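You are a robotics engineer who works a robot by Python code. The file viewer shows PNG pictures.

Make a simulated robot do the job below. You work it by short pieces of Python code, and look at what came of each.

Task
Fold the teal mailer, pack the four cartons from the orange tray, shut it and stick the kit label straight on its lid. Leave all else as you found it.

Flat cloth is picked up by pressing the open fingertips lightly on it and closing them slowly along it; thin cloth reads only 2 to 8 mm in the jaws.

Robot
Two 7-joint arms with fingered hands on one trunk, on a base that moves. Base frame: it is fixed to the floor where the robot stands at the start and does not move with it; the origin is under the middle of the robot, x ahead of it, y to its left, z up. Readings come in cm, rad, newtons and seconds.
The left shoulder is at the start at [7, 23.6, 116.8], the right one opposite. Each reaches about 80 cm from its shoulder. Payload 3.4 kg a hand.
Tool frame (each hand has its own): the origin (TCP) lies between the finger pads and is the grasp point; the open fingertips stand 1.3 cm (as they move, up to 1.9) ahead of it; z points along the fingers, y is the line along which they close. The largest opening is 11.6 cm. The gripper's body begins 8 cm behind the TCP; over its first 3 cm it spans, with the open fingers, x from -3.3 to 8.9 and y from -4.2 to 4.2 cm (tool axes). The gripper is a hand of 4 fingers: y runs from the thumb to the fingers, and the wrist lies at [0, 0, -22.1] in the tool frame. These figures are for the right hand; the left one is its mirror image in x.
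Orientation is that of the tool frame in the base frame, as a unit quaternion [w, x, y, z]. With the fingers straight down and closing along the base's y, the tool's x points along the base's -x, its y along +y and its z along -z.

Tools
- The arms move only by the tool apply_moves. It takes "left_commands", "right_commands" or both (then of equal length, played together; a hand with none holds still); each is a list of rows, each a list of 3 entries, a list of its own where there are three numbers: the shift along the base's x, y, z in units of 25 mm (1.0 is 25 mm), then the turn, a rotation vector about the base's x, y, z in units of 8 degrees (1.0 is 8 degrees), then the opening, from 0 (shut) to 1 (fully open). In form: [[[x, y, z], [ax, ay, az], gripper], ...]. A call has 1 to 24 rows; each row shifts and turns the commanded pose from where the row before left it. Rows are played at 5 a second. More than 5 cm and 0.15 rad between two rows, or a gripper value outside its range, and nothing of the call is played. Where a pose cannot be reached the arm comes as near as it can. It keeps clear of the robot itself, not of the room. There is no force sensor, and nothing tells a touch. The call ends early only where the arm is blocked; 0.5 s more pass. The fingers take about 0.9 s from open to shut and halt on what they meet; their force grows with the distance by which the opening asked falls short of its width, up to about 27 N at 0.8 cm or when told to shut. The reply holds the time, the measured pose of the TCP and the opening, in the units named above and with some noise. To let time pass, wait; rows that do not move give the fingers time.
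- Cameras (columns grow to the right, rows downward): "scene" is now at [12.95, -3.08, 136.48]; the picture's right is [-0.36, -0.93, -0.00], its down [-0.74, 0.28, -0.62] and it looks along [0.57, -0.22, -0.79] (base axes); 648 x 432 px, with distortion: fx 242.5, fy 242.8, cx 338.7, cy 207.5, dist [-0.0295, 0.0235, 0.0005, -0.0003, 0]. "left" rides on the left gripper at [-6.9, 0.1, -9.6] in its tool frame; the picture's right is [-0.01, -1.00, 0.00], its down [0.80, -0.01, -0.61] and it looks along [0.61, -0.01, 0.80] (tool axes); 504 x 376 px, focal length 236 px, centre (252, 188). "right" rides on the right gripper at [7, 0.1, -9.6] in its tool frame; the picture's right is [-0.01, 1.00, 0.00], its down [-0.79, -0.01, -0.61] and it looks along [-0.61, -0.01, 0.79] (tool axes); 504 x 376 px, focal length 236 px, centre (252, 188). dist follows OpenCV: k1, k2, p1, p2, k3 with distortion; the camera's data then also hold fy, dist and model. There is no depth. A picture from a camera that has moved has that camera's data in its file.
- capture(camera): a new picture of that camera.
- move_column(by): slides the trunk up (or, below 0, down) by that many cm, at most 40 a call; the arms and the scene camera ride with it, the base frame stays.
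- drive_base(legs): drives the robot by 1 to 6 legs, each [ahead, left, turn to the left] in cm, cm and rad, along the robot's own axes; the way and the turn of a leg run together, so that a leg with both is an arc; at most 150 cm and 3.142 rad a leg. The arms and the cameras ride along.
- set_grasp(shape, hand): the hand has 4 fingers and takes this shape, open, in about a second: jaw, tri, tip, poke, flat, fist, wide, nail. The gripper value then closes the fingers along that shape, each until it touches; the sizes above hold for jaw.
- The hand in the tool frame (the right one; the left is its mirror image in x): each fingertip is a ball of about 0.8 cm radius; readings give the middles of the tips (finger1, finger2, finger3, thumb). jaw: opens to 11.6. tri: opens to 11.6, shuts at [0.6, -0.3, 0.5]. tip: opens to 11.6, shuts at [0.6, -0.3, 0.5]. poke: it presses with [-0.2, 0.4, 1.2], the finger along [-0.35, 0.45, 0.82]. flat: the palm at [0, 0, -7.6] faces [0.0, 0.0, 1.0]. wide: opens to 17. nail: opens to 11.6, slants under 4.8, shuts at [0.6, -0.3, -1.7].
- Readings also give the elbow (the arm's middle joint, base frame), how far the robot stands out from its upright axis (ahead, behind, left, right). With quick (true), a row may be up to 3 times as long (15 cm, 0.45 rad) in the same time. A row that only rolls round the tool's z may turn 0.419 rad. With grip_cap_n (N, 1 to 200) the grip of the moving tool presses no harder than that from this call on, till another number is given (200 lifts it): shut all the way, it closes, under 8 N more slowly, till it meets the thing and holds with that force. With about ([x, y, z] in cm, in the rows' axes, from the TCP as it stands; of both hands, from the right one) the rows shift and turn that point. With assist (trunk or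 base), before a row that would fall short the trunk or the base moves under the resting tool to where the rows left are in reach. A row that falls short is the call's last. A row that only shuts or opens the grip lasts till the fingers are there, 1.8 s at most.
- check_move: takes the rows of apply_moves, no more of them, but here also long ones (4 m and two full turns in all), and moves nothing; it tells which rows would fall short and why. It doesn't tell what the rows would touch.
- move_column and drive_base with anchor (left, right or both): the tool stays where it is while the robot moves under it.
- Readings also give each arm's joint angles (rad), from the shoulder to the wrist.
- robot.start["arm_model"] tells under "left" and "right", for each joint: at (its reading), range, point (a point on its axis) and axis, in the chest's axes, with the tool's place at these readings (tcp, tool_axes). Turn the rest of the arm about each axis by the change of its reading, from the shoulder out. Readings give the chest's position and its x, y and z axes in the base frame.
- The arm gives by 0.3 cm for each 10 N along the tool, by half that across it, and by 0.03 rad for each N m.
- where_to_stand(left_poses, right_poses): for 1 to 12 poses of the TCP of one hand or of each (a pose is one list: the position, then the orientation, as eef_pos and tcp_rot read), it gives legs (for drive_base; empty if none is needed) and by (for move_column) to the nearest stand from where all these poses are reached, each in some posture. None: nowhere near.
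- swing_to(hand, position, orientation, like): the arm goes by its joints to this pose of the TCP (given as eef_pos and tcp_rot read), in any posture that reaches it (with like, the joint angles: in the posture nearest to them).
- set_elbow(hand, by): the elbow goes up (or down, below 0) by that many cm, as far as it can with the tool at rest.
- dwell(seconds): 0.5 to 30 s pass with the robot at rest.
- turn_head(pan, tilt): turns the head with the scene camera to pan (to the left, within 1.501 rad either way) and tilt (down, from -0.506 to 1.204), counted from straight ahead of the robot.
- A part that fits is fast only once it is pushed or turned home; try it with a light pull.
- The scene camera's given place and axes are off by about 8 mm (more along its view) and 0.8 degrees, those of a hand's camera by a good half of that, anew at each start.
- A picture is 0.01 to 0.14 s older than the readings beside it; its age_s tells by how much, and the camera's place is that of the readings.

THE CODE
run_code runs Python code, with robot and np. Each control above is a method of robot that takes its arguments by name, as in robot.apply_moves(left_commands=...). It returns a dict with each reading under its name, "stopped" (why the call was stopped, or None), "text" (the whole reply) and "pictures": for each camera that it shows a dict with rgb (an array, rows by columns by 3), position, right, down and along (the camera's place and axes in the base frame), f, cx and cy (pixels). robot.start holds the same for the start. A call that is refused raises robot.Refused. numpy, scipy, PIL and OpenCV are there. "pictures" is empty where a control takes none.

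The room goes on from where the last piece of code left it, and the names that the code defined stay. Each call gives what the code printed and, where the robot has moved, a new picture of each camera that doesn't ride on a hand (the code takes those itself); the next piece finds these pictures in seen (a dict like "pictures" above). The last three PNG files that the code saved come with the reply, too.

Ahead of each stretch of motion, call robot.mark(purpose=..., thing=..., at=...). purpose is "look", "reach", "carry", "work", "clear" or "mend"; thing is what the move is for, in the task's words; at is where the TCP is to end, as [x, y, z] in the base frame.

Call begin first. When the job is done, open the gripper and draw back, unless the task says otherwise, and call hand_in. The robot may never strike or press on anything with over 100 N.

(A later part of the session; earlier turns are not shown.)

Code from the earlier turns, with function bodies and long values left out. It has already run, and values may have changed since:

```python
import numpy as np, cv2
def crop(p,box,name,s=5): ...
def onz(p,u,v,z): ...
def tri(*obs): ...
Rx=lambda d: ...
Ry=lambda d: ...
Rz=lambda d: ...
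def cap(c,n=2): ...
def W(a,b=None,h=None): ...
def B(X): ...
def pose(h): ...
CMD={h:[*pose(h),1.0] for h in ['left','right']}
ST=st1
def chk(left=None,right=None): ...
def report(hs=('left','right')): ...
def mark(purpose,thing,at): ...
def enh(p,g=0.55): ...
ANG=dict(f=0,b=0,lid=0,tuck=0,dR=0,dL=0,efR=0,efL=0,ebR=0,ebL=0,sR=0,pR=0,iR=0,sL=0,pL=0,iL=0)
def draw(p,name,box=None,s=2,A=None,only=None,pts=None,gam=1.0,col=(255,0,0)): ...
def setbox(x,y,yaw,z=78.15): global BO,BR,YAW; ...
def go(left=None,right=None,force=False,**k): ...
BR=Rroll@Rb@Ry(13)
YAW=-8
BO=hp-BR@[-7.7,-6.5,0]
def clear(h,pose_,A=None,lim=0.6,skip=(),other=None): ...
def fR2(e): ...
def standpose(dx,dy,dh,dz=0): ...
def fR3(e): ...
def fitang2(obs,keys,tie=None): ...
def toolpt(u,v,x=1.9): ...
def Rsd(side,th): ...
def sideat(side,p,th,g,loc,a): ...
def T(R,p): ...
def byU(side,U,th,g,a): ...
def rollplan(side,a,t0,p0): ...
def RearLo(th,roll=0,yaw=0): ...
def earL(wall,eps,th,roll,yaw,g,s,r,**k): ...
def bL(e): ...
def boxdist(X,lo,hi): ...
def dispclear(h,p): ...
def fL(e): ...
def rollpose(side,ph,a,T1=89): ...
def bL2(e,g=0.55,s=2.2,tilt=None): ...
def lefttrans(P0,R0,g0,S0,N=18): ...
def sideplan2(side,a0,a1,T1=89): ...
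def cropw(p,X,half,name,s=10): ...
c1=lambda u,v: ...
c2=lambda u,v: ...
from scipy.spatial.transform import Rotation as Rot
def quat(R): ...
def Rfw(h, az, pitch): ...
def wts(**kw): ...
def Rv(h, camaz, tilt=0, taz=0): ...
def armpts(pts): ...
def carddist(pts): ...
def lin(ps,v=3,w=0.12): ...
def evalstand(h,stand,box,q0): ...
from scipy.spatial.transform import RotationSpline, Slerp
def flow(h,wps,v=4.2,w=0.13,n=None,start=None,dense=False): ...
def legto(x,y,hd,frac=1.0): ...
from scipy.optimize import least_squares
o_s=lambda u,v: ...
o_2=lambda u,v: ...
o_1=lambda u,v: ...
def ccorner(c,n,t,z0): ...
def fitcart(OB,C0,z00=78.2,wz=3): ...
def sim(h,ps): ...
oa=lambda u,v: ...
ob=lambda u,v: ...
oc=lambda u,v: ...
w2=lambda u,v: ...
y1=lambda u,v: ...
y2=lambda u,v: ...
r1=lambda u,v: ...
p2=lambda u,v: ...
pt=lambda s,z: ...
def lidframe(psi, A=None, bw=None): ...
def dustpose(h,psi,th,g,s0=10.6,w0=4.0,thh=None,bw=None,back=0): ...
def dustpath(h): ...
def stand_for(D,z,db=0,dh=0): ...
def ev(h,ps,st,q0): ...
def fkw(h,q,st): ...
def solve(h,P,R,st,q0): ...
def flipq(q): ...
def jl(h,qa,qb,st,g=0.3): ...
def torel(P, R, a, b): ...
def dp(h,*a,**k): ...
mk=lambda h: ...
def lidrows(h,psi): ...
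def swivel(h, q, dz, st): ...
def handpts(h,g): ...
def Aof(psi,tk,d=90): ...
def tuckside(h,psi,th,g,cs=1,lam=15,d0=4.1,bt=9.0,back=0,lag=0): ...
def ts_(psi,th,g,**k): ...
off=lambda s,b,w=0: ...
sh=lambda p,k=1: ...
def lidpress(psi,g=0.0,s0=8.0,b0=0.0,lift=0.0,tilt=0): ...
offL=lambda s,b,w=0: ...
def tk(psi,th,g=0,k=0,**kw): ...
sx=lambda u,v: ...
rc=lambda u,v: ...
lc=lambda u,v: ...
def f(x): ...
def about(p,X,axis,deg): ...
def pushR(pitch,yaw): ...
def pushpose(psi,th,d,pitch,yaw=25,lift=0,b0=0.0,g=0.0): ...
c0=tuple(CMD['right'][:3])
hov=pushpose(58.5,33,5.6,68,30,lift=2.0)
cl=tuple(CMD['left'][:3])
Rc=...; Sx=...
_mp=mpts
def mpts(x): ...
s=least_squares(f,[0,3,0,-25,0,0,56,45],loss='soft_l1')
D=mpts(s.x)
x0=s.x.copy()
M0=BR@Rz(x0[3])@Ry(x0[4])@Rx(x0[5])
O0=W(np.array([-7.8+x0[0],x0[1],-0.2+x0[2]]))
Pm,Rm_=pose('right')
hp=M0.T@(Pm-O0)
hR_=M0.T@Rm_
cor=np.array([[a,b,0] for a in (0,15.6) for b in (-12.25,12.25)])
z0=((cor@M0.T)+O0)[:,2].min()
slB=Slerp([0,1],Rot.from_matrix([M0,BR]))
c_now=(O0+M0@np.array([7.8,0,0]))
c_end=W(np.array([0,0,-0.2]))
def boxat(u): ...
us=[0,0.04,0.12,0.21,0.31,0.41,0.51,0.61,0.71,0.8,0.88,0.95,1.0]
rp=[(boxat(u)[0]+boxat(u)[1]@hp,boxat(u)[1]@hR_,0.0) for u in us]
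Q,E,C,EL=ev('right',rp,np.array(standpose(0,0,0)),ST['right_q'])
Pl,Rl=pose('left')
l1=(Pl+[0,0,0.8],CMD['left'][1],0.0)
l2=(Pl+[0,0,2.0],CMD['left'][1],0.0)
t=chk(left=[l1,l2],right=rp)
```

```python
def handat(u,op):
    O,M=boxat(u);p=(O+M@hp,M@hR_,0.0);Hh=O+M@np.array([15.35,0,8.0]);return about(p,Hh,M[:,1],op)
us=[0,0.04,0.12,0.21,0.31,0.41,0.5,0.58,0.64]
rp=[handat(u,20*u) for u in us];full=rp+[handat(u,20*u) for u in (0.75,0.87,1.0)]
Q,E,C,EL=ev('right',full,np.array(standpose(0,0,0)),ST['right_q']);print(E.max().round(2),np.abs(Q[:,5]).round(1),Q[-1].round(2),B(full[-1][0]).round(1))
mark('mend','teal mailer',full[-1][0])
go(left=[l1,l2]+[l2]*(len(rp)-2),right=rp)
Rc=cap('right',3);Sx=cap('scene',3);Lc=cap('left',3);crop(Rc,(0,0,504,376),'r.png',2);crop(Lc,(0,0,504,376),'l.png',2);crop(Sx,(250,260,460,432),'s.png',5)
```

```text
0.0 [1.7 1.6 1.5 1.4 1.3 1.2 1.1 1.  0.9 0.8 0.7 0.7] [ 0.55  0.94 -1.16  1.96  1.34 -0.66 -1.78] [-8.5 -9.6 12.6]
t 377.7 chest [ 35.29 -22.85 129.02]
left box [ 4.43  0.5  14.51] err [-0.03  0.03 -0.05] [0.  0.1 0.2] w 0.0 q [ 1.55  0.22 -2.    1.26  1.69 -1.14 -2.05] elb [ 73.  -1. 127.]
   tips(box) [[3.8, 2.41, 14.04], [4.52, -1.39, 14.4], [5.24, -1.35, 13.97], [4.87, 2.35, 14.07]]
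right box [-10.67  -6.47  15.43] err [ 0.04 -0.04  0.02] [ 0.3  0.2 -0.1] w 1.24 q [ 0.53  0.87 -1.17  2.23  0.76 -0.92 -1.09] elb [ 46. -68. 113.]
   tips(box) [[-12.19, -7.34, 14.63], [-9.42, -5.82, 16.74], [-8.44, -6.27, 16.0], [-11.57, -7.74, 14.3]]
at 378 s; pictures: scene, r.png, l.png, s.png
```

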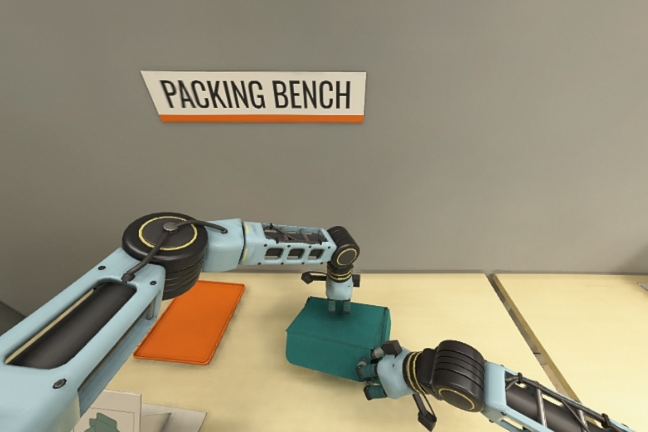

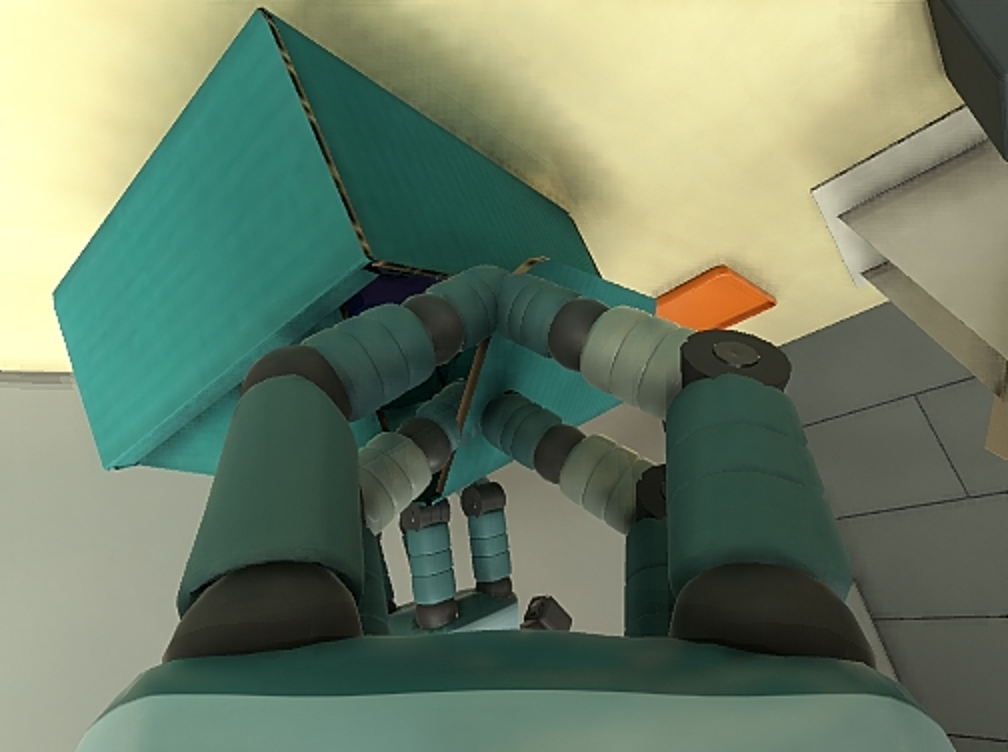

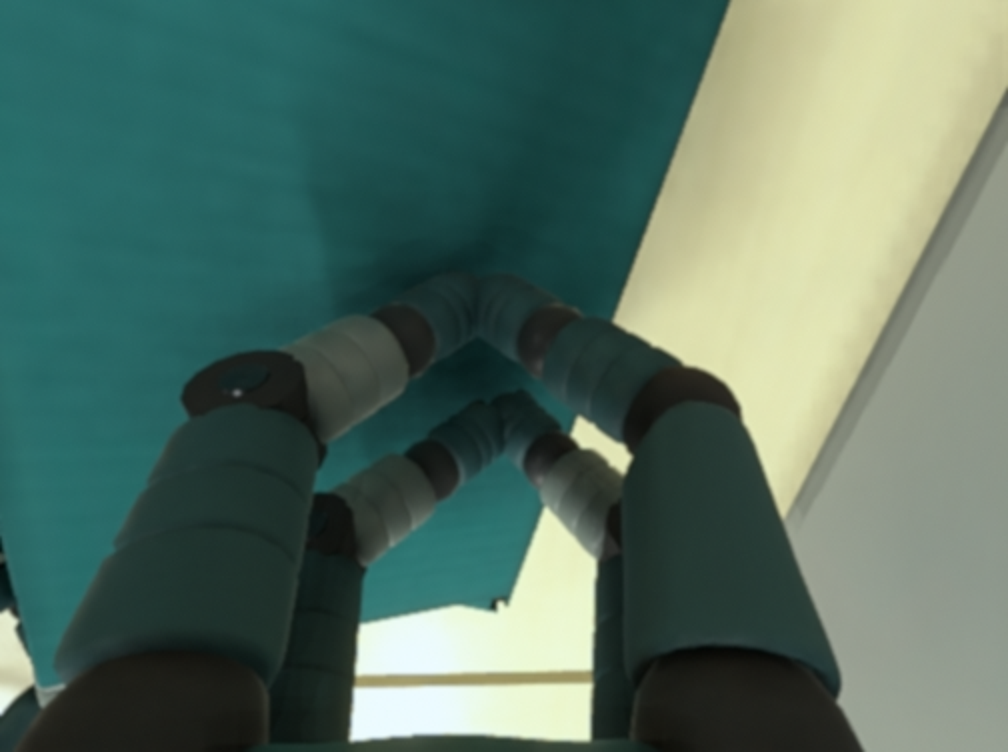

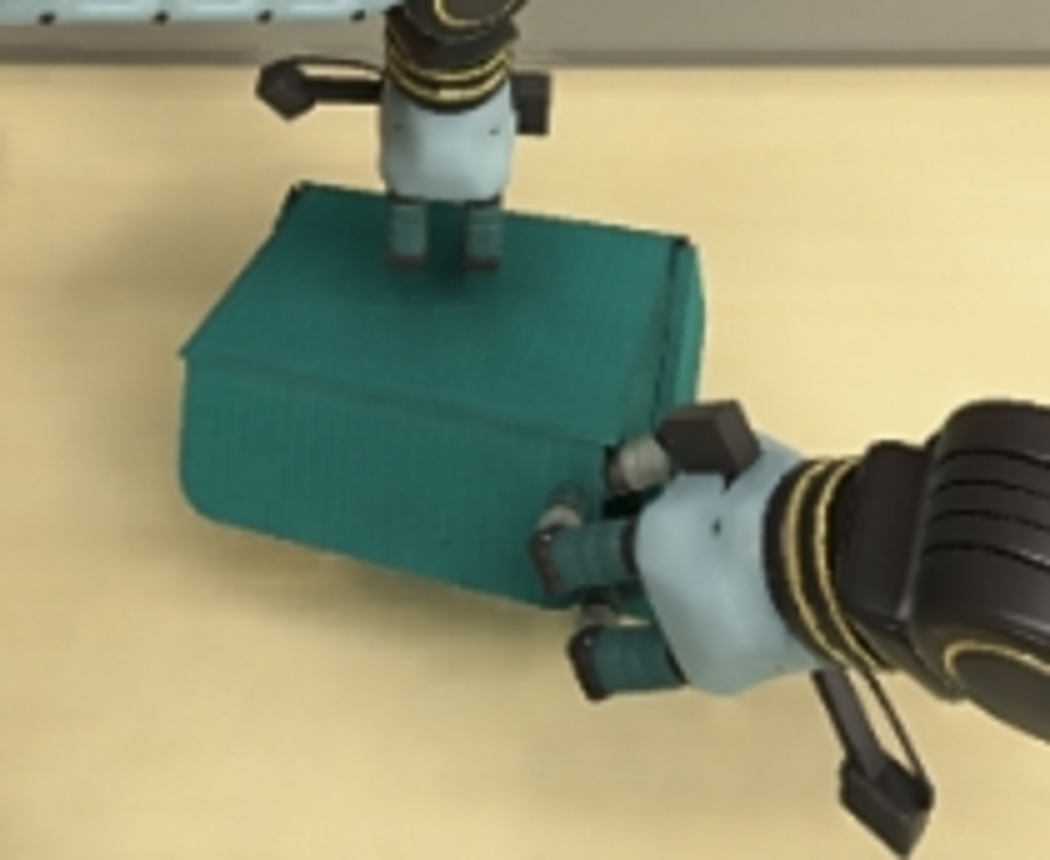

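```python
ob_=[('wTL',sx(296,184)),('wTR',sx(692,238)),('hL',sx(181,354)),('hR',sx(612,445)),('eL',sx(210,519)),('fBR',rc(262,8)),('bBR',rc(54,298)),('wTR',rc(106,468)),('fTR',rc(372,262)),('fBL',rc(569,213)),('hR',rc(432,503)),('wTR',lc(497,611))]
s=least_squares(f,[0,1,2,-12,0,-8,60,70],loss='soft_l1');print(s.x.round(2),f(s.x).round(1));D=mpts(s.x)
for k in D: print(k,B(D[k]).round(2))
```

```text
[  0.67   0.24   2.48 -11.85  -2.82 -11.84  64.81  68.95] [-0.8 -0.6  0.7 -0.3 -1.   0.8  0.8  0.4 -0.6 -0.7 -0.7  0.3 -0.8 -3.1 -0.3  1.7  0.2 -0.3  1.1  0.3  1.6  0.   4.5 -1.2]
wTL [10.67 10.5   8.4 ]
wTR [  5.48 -13.01  13.44]
fBR [ -9.75 -11.41   4.78]
fBL [-4.61 11.92 -0.22]
fTR [-9.78 -9.48 12.29]
fTL [-4.76 13.27  7.41]
hR [-7.99 -7.74 18.32]
hL [-3.31 13.48 13.77]
lR [  5.44 -11.84  13.04]
lL [10.12  9.38  8.49]
eL [-8.5  11.24  9.19]
eR [-12.21  -5.59  12.8 ]
eL2 [-7.93 12.29  9.33]
bBR [  5.53 -14.66   5.56]
bBL [10.7   8.75  0.54]
at 378 s; pictures: none, as the robot has not moved
```

```python
x0=s.x.copy();M0=BR@Rz(x0[3])@Ry(x0[4])@Rx(x0[5]);O0=W(np.array([-7.8+x0[0],x0[1],-0.2+x0[2]]))
Pm,Rm_=CMD['right'][:2];hp=M0.T@(Pm-O0);hR_=M0.T@Rm_
z0=((cor@M0.T)+O0)[:,2].min();slB=Slerp([0,1],Rot.from_matrix([M0,BR]));c_now=(O0+M0@np.array([7.8,0,0]));c_end=W(np.array([0.5,0,-0.2]))
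rp=[handat(u,7*u) for u in (0.1,0.28,0.48,0.68,0.85,0.95,1.0)]
Q,E,C,EL=ev('right',rp,np.array(standpose(0,0,0)),ST['right_q']);print(E.max().round(2),np.abs(Q[:,5]).round(1),Q[-1].round(2),B(rp[-1][0]).round(1))
go(right=rp)
Rc=cap('right',3);Sx=cap('scene',3);Lc=cap('left',3);crop(Rc,(0,0,504,376),'r.png',2);crop(Lc,(0,0,504,376),'l.png',2);crop(Sx,(250,260,460,432),'s.png',5)
```

```text
0.0 [0.9 0.8 0.8 0.8 0.8 0.8 0.8] [ 0.54  0.91 -1.08  1.86  1.62 -0.81 -1.92] [-8.2 -9.8 13.3]
t 380.5 chest [ 35.31 -22.89 129.02]
left box [ 4.43  0.46 14.5 ] err [-0.03 -0.01 -0.06] [0.  0.1 0.2] w 0.0 q [ 1.55  0.22 -2.    1.26  1.69 -1.14 -2.05] elb [ 73.  -1. 127.]
   tips(box) [[3.81, 2.38, 14.03], [4.55, -1.41, 14.44], [5.25, -1.39, 13.96], [4.7, 2.21, 14.1]]
right box [-8.29 -9.97 13.35] err [-0.06 -0.13  0.05] [ 0.3 -0.2 -0.1] w 1.18 q [ 0.58  0.93 -1.13  1.87  1.64 -0.78 -1.92] elb [ 46. -69. 114.]
   tips(box) [[-9.68, -10.91, 12.44], [-6.98, -9.36, 14.61], [-6.06, -9.43, 13.68], [-9.11, -11.14, 12.06]]
at 380 s; pictures: scene, r.png, l.png, s.png
```

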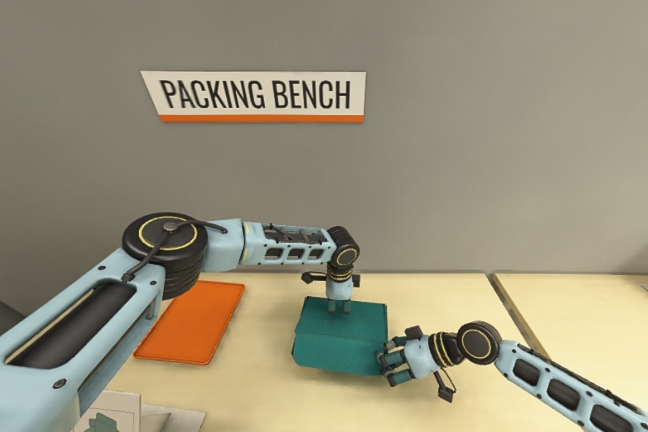

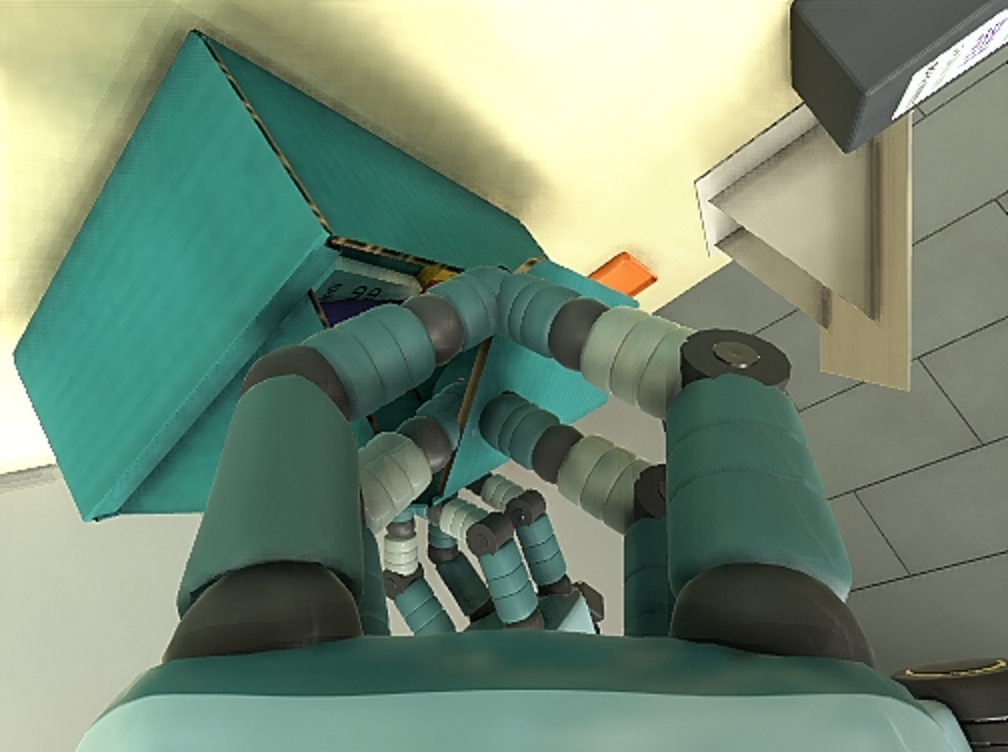

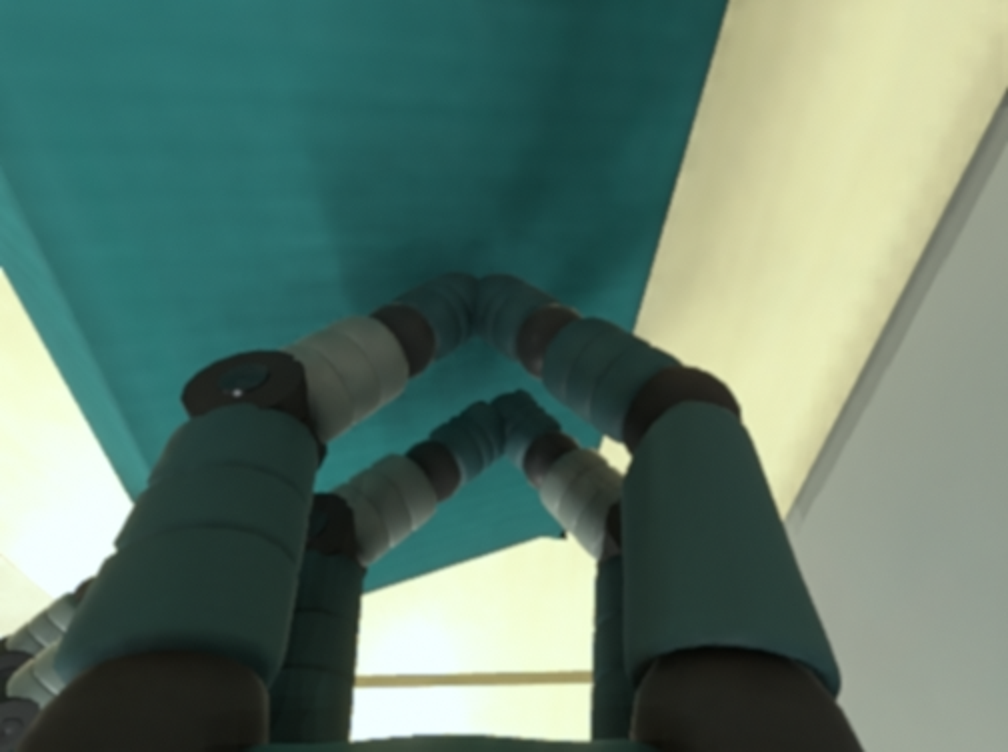

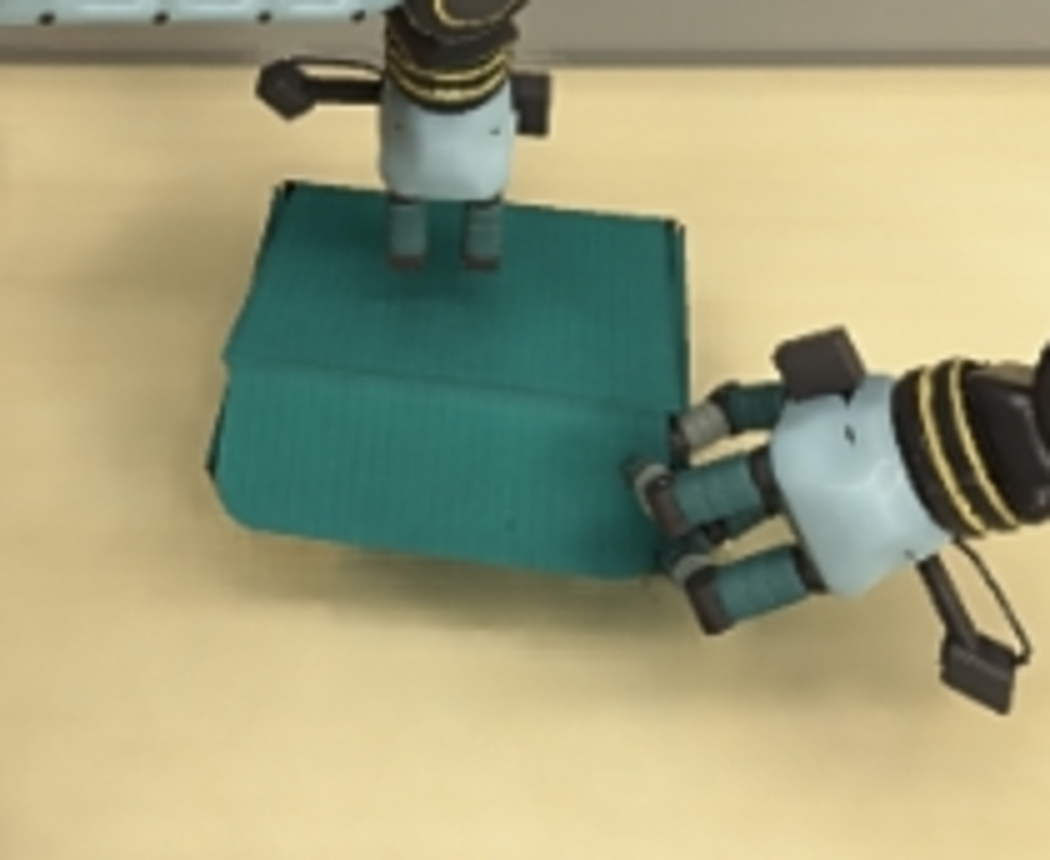

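```python
ob_=[('wTL',sx(277,184)),('wTR',sx(685,226)),('hL',sx(224,356)),('hR',sx(680,412)),('eL',sx(250,527)),('fTL',sx(208,467)),('fBR',rc(198,31)),('bBR',rc(12,356)),('wTR',rc(85,520)),('fTR',rc(332,236)),('fBL',rc(520,219)),('hR',rc(432,503)),('wTR',lc(566,538))]
s=least_squares(f,[2,0,0,0,-8,0,60,70],loss='soft_l1');print(s.x.round(2),f(s.x).round(1));D=mpts(s.x)
for k in D: print(k,B(D[k]).round(2))
crop(enh(Rc,0.6),(140,100,300,260),'a.png',6)
```

```text
[ 2.38 -0.41  0.37 -2.95 -4.02 -1.32 60.63 61.59] [-0.1 -0.7  0.2 -1.  -0.7  0.7  0.4  0.2 -0.4 -0.3  1.5 -0.9 -1.2 -0.4  0.2 -2.9  0.   0.5  0.1  0.1  0.4  1.1  1.6 -0.   3.1 -0.6]
wTL [10.22 11.28  9.01]
wTR [  8.92 -13.28   9.58]
fBR [ -6.12 -12.59   0.45]
fBL [-4.82 11.77 -0.11]
fTR [ -6.68 -12.08   8.17]
fTL [-5.42 11.68  7.62]
hR [ -4.98 -11.2   15.52]
hL [-3.8  10.96 15.02]
lR [  8.68 -12.07   9.39]
lL [ 9.86 10.09  8.88]
eL [-9.38  8.86 10.83]
eR [-10.31  -8.71  11.23]
eL2 [-8.92  9.94 11.1 ]
bBR [  9.47 -13.44   1.55]
bBL [10.77 11.02  0.99]
at 380 s; pictures: a.png
```

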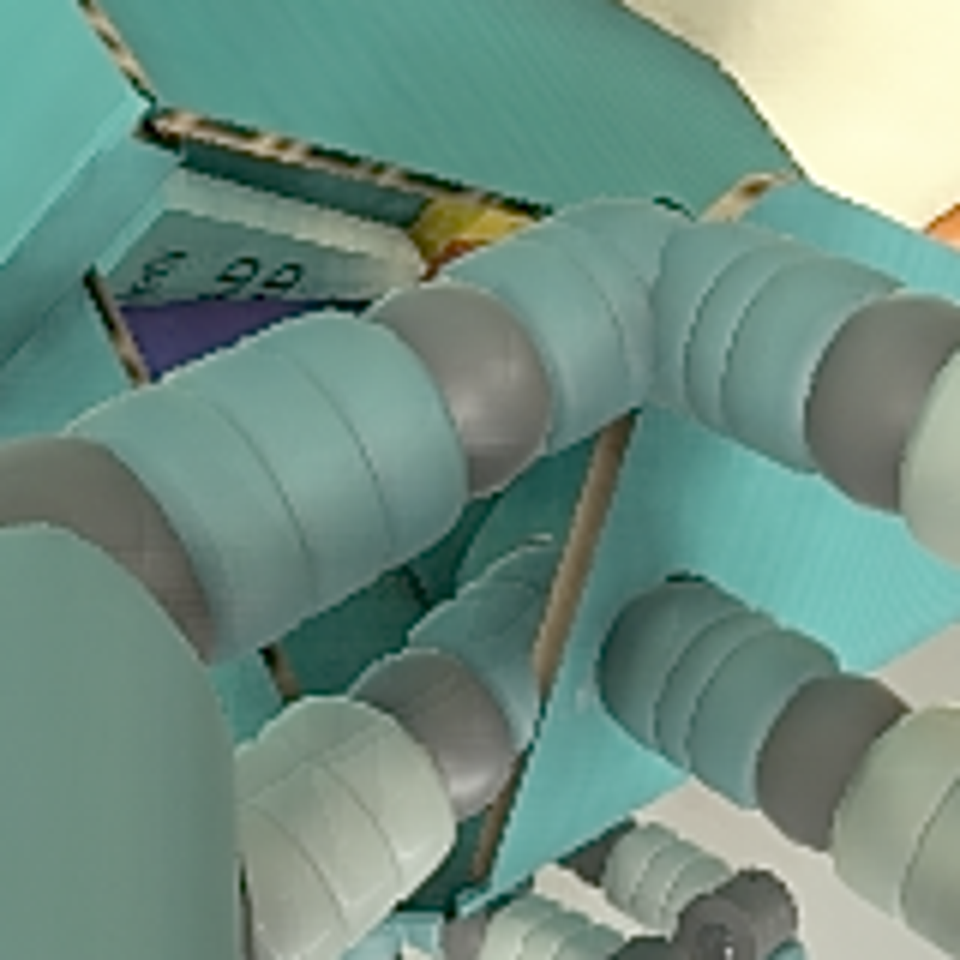

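```python
c0=tuple(CMD['right'][:3]);nout=BR@Rz(-3)@np.array([-0.62,0,0.78]);print(c0[1][:,1].round(2),nout.round(2))
mark('mend','teal mailer tuck flap',c0[0]+nout*2)
go(right=[(c0[0]+nout*0.5-[0,0,0.2],c0[1],0.1),(c0[0]+nout*1.1-[0,0,0.3],c0[1],0.2),(c0[0]+nout*1.7-[0,0,0.4],c0[1],0.26),(c0[0]+nout*1.9-[0,0,0.4],c0[1],0.26)])
Rc=cap('right',3);Sx=cap('scene',3);Lc=cap('left',3);crop(enh(Rc,0.75),(0,0,504,376),'r.png',2);crop(Lc,(0,0,504,376),'l.png',2);crop(Sx,(250,260,460,432),'s.png',5)
```

```text
[-0.69  0.55  0.47] [-0.61  0.1   0.78]
t 381.8 chest [ 35.31 -22.88 129.02]
left box [ 4.44  0.48 14.49] err [-0.02  0.   -0.07] [0.  0.1 0.2] w 0.0 q [ 1.54  0.22 -2.    1.26  1.69 -1.14 -2.05] elb [ 73.  -1. 127.]
   tips(box) [[3.82, 2.39, 14.02], [4.56, -1.4, 14.43], [5.25, -1.38, 13.95], [4.71, 2.22, 14.09]]
right box [-9.39 -9.99 14.45] err [-0.   -0.22  0.07] [ 0.4  0.  -0.1] w 3.02 q [ 0.57  0.97 -1.13  1.95  1.62 -0.77 -1.88] elb [ 46. -69. 115.]
   tips(box) [[-12.4, -9.39, 14.19], [-9.85, -7.67, 16.33], [-6.25, -9.78, 14.1], [-8.86, -11.62, 11.95]]
at 382 s; pictures: scene, r.png, l.png, s.png
```

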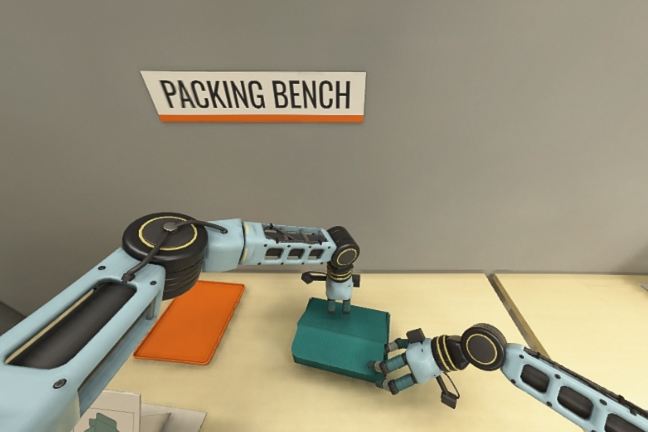

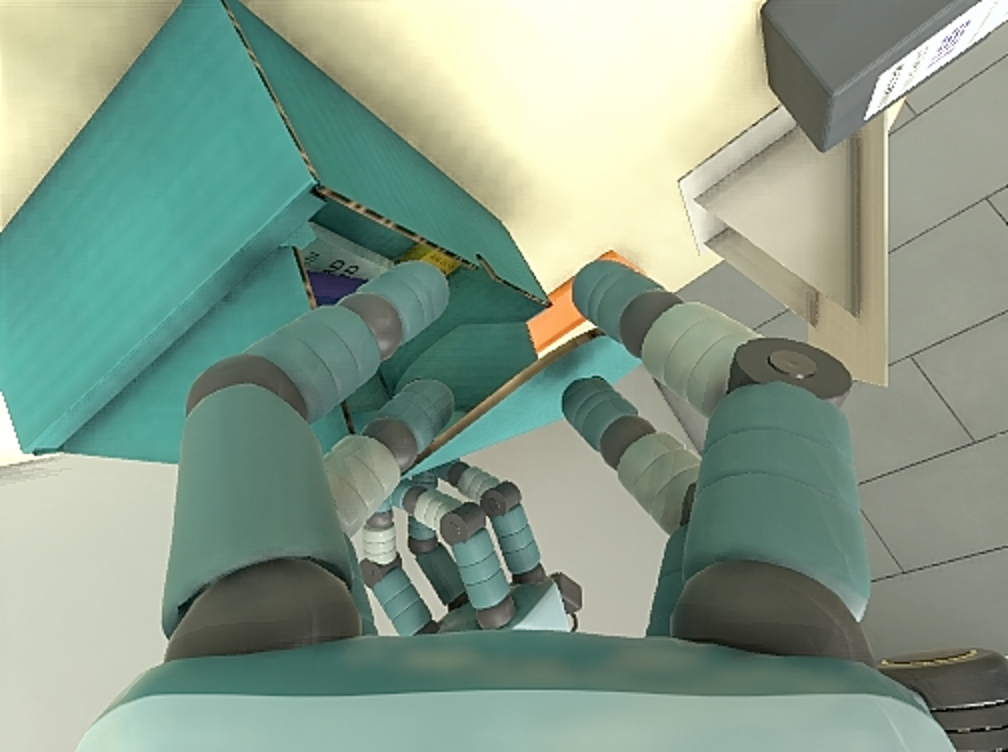

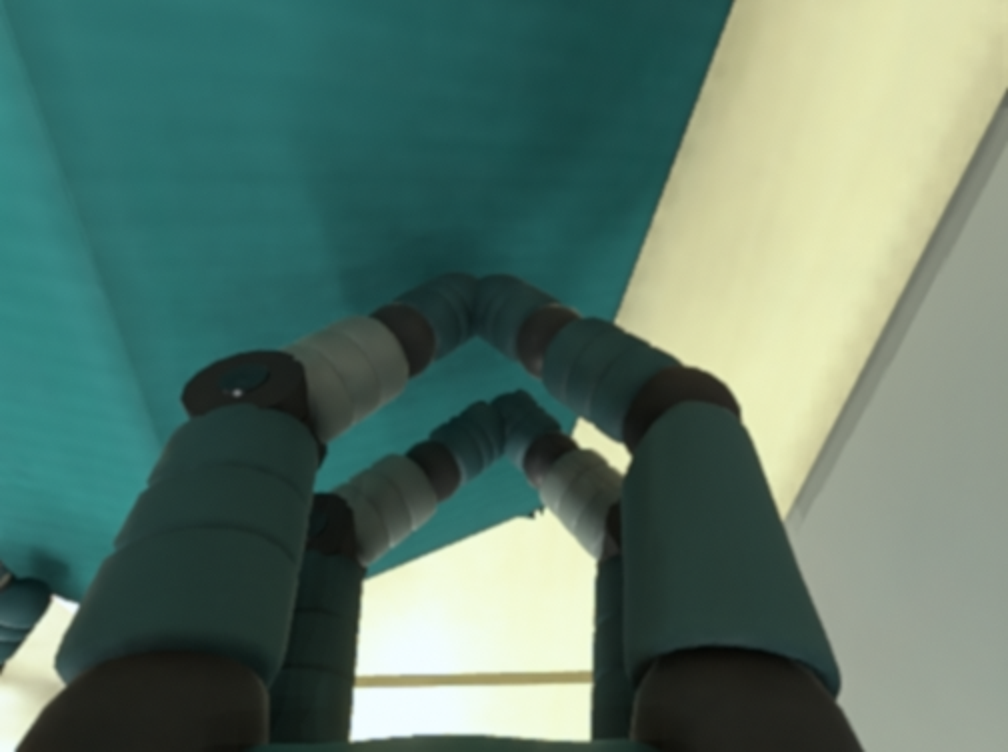

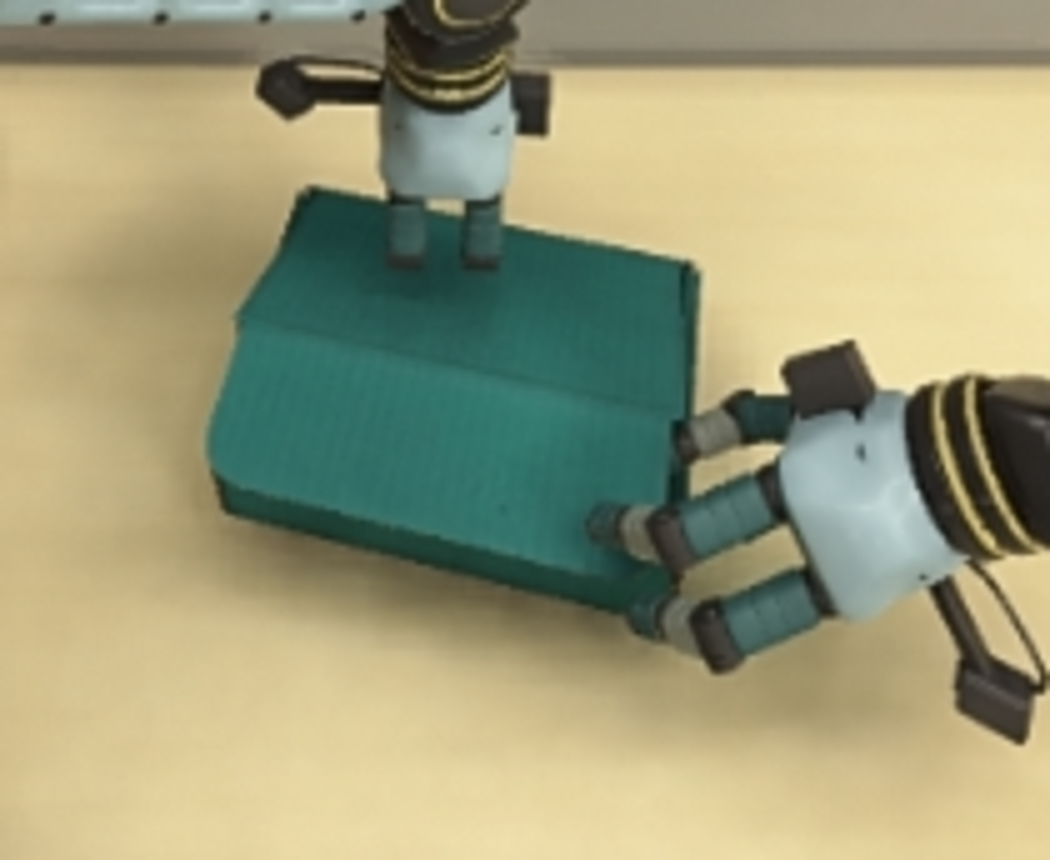

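```python
ob_=[('wTL',sx(301,189)),('wTR',sx(699,265)),('hL',sx(235,321)),('hR',sx(686,420)),('eL',sx(236,480)),('fBL',sx(226,513)),('wTR',rc(24,455)),('fTR',rc(318,186)),('fBL',rc(500,222)),('fTL',rc(552,303)),('hR',rc(400,479)),('wTR',lc(535,517))]
s=least_squares(f,[2,0,0,-10,0,0,60,30],loss='soft_l1');print(s.x.round(2),f(s.x).round(1))
g_=lambda y:f([y[0],y[1],0,y[2],0,0,y[3],y[4]])
s2=least_squares(g_,[2,0,-10,60,30],loss='soft_l1');print(s2.x.round(2),g_(s2.x).round(1))
y=s2.x;X=W(Rz(y[2])@np.array([7.8,0,0])+[-7.8+y[0],y[1],0]);setbox(X[0],X[1],YAW+y[2]);ANG.update(lid=y[3],tuck=y[4]);print(BO,YAW)
report(('right',))
draw(Rc,'r.png',None,2,only=['dR','dL','lid','tuck','sR','f','base'],gam=0.7);crop(enh(Rc,0.6),(135,85,285,245),'a.png',6)
```

```text
[ 1.41 -0.01  0.04 -8.27  1.   -0.22 57.68 33.81] [ 0.3 -0.7  1.  -0.2 -0.3  0.1 -0.1  0.1 -1.6  0.3  0.2 -0.1  0.1  0.   2.2 -0.6  1.2 -0.7 -0.8  0.1 -2.1  0.1  1.9  0.8]
[ 1.52 -0.03 -8.23 57.3  31.38] [ 0.2 -1.1  1.1 -0.5 -0.3  0.4  0.1  0.5 -1.7  0.2  0.4 -0.5  0.7  2.2  1.3 -2.3  0.6 -0.3 -0.6 -0.1 -1.   0.3  1.8  2.3]
[ 83.29587473 -26.90554585  78.15      ] -14.631717710096561
right box [ -9.45 -10.3   14.45] err [-0.   -0.22  0.07] [ 0.4  0.  -0.1] w 3.02 q [ 0.57  0.97 -1.13  1.95  1.62 -0.77 -1.88] elb [ 46. -69. 115.]
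   tips(box) [[-12.51, -10.14, 14.19], [-10.24, -8.08, 16.33], [-6.37, -9.65, 14.1], [-8.68, -11.85, 11.95]]
at 382 s; pictures: r.png, a.png
```

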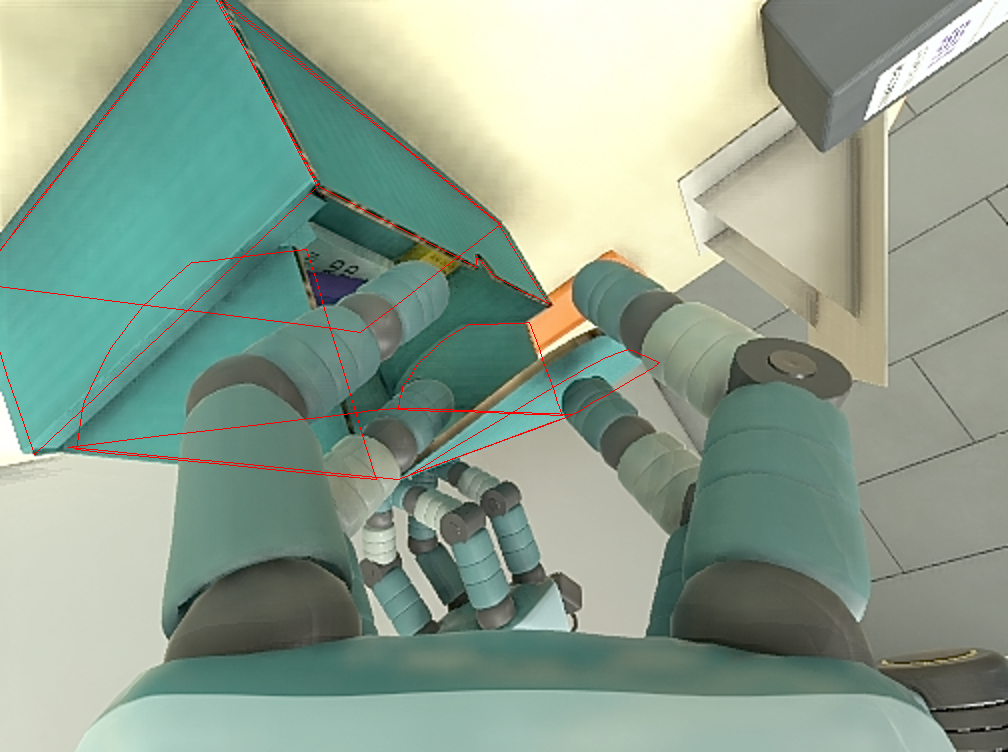

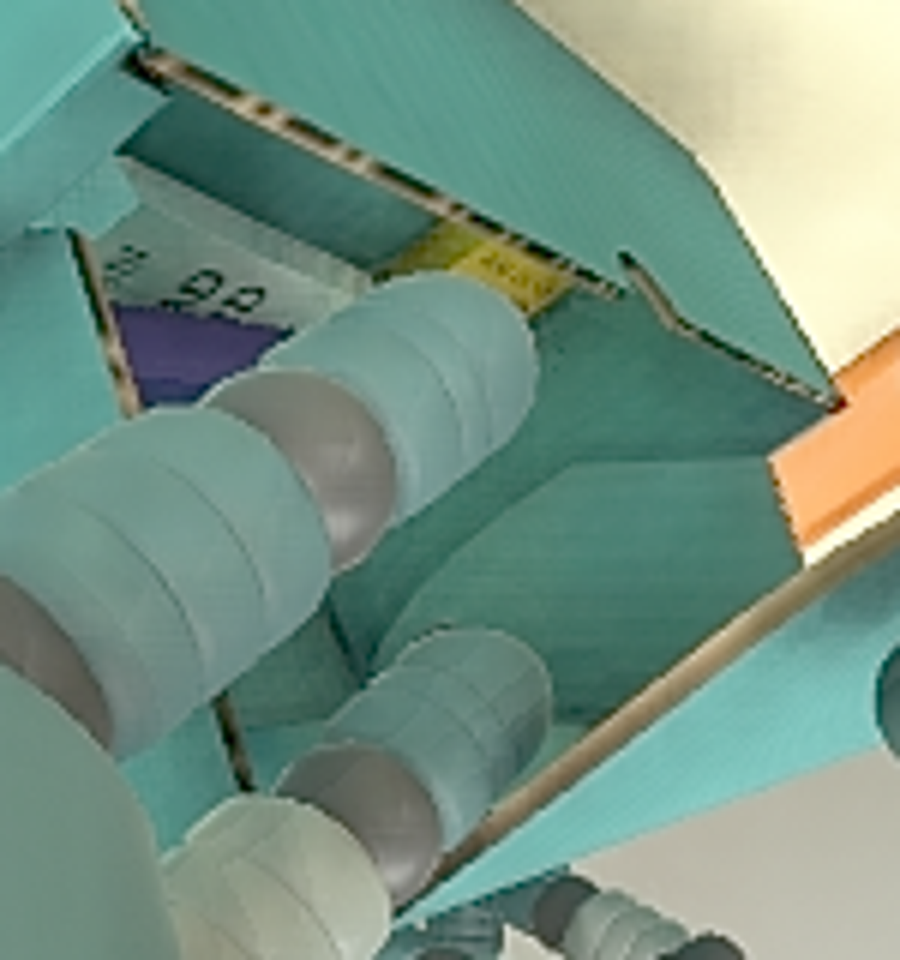

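```python
ra=lambda u,v:(Rc,135+u/6-.5,85+v/6-.5)
for nm,pts,h in [('white bottom',[(118,155),(365,272)],0),('white top',[(140,203),(350,295)],1.35),('yellow bottom',[(375,275),(440,222)],0),('yellow top',[(455,272),(490,243),(568,292),(530,318)],1.15),('purple bottom',[(110,303),(295,330)],1.35)]:
    print(nm,[B(onz(*ra(*p),78.15+h)).round(1).tolist() for p in pts])
print(B(Rc['position']))
Xw=W(np.array([[a,11.3,h] for h in (0,1.15,2.35) for a in (-6,-3,0,3,6)]))
draw(enh(Rc,0.6),'a.png',(150,100,270,220),8,only=['base','iL'],pts=Xw)
```

```text
white bottom [[-1.2, -2.0, 0.0], [-0.7, 6.2, 0.0]]
white top [[-1.4, -2.4, 1.3], [-1.0, 4.3, 1.3]]
yellow bottom [[-0.7, 6.6, 0.0], [-2.8, 6.6, 0.0]]
yellow top [[-2.5, 6.8, 1.2], [-3.6, 6.7, 1.2], [-3.3, 11.3, 1.2], [-2.1, 11.1, 1.2]]
purple bottom [[1.1, -0.9, 1.3], [0.5, 4.0, 1.3]]
[-13.14448705 -22.24093325  16.88397306]
at 382 s; pictures: a.png
```

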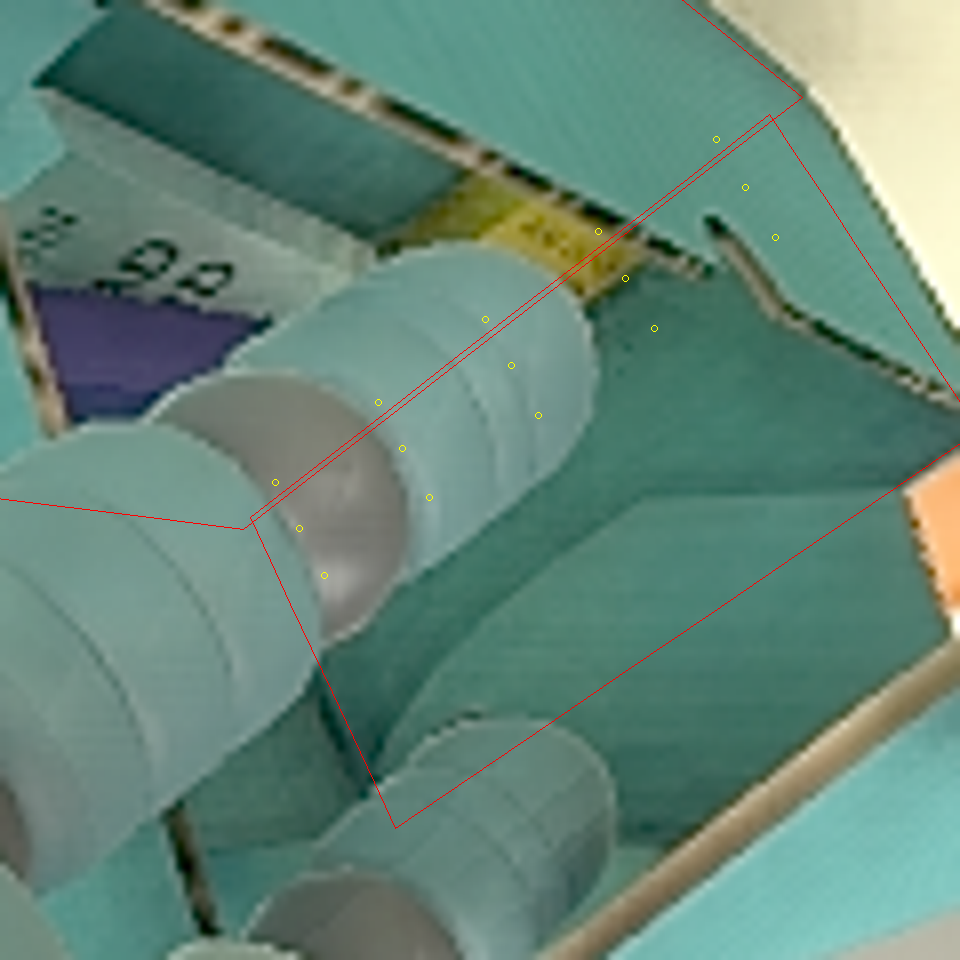

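```python
c0=tuple(CMD['right'][:3]);d=lambda a,b,h:(c0[0]+BR@np.array([a,b,h]),c0[1],0.26)
rp=[d(-0.3,-0.5,0.25),d(-0.5,-2.0,0.28),d(-0.6,-3.6,0.28),d(-0.7,-4.8,0.3)]
print([clear('right',p,lim=0.6)[:3] for p in rp])
mark('clear','teal mailer tuck flap',rp[-1][0])
go(right=rp)
Rc2=cap('right',6);Sx=cap('scene',3);draw(Rc2,'r.png',None,2,only=['dR','dL','lid','tuck','sR','f','base'],gam=0.7);crop(enh(Rc2,0.55),(120,100,270,260),'a.png',6);draw(Sx,'s.png',(250,260,460,432),5,only=['lid','f','tuck'])
```

```text
[[(-0.09, 'fino-', 'tuck'), (-0.06, 'fino-', 'lid'), (0.03, 'tipo+', 'tuck')], [(0.06, 'tipo+', 'tuck')], [(0.53, 'tipo+', 'tuck')], []]
t 383.1 chest [ 35.26 -22.9  129.02]
left box [ 2.72  2.02 14.5 ] err [-0.04 -0.01 -0.06] [0.  0.1 0.2] w 0.0 q [ 1.54  0.22 -2.    1.26  1.69 -1.14 -2.05] elb [ 73.  -1. 127.]
   tips(box) [[1.84, 3.82, 14.03], [3.11, 0.18, 14.44], [3.8, 0.3, 13.96], [2.75, 3.79, 14.1]]
right box [-10.34 -15.01  14.7 ] err [-0.16 -0.08  0.02] [ 0.4 -0.2 -0.1] w 2.98 q [ 0.5   1.12 -1.07  1.99  1.77 -0.76 -2.04] elb [ 42. -71. 117.]
   tips(box) [[-13.3, -14.89, 14.35], [-11.13, -12.78, 16.58], [-7.25, -14.35, 14.36], [-9.56, -16.55, 12.2]]
at 383 s; pictures: scene, r.png, a.png, s.png
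```

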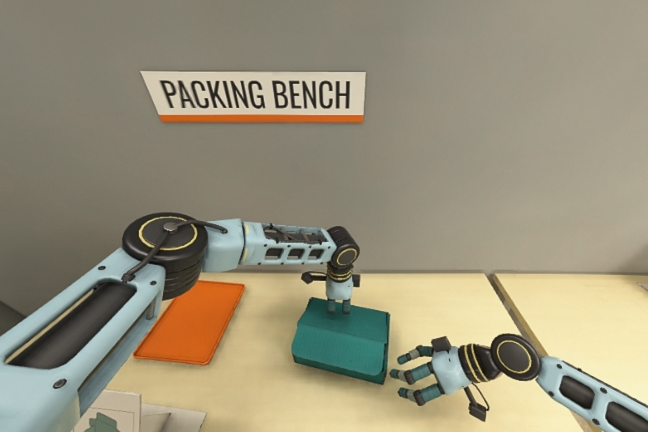

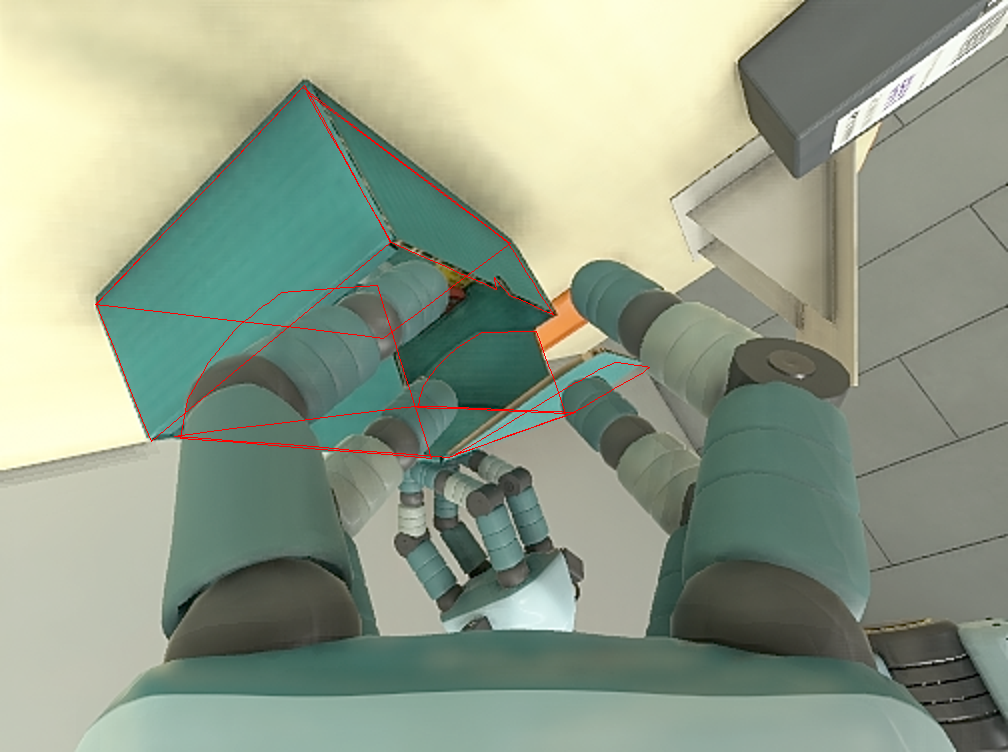

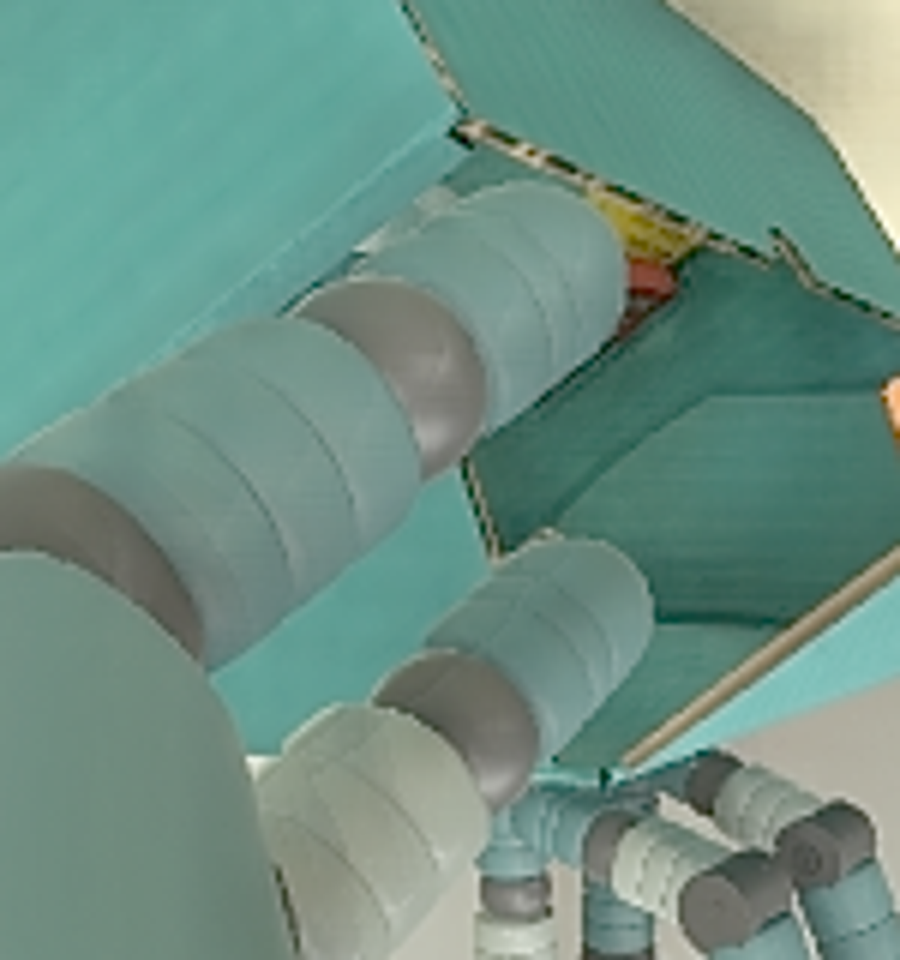

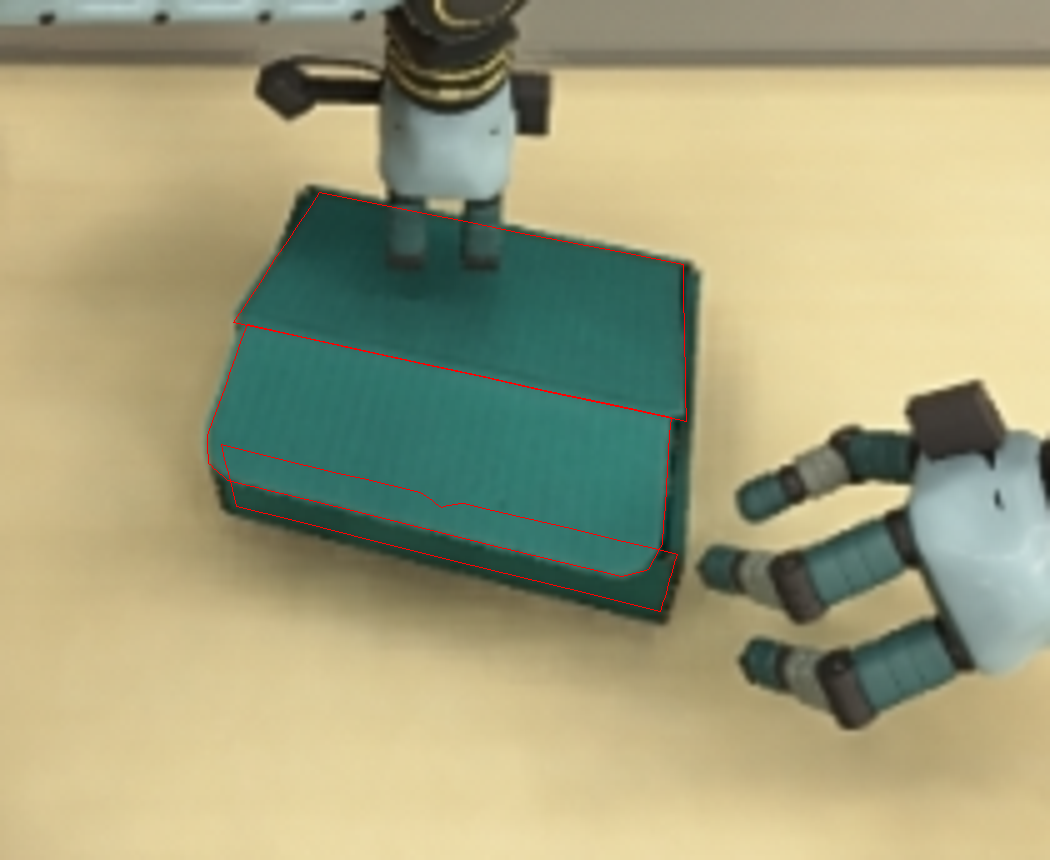

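```python
rb=lambda u,v:(Rc2,120+u/6-.5,100+v/6-.5)
for nm,pts,h in [('red top',[(678,290),(620,338),(630,290),(480,440)],2.35),('red bottom',[(668,265),(630,260)],1.15),('yellow top',[(697,243),(672,262)],1.15)]:
    print(nm,[B(onz(*rb(*p),78.15+h)).round(2).tolist() for p in pts])
print('flap corner',B(tri(rb(882,392),ra(770,458))[0]).round(2))
Xw=W(np.array([[a,11.3,h] for h in (1.15,2.35) for a in (-6,-3,0,3,6)]))
draw(enh(Rc2,0.5),'a.png',(190,120,250,180),16,only=['dL'],pts=Xw)
for nm in ('Lb',): print(nm)
```

```text
red top [[-2.35, 10.08, 2.35], [0.06, 10.44, 2.35], [-1.8, 8.01, 2.35], [5.7, 10.43, 2.35]]
red bottom [[-2.16, 11.04, 1.15], [-1.85, 9.13, 1.15]]
yellow top [[-3.28, 11.01, 1.15], [-2.31, 11.04, 1.15]]
flap corner [-5.53 12.1   7.71]
Lb
at 383 s; pictures: a.png
```

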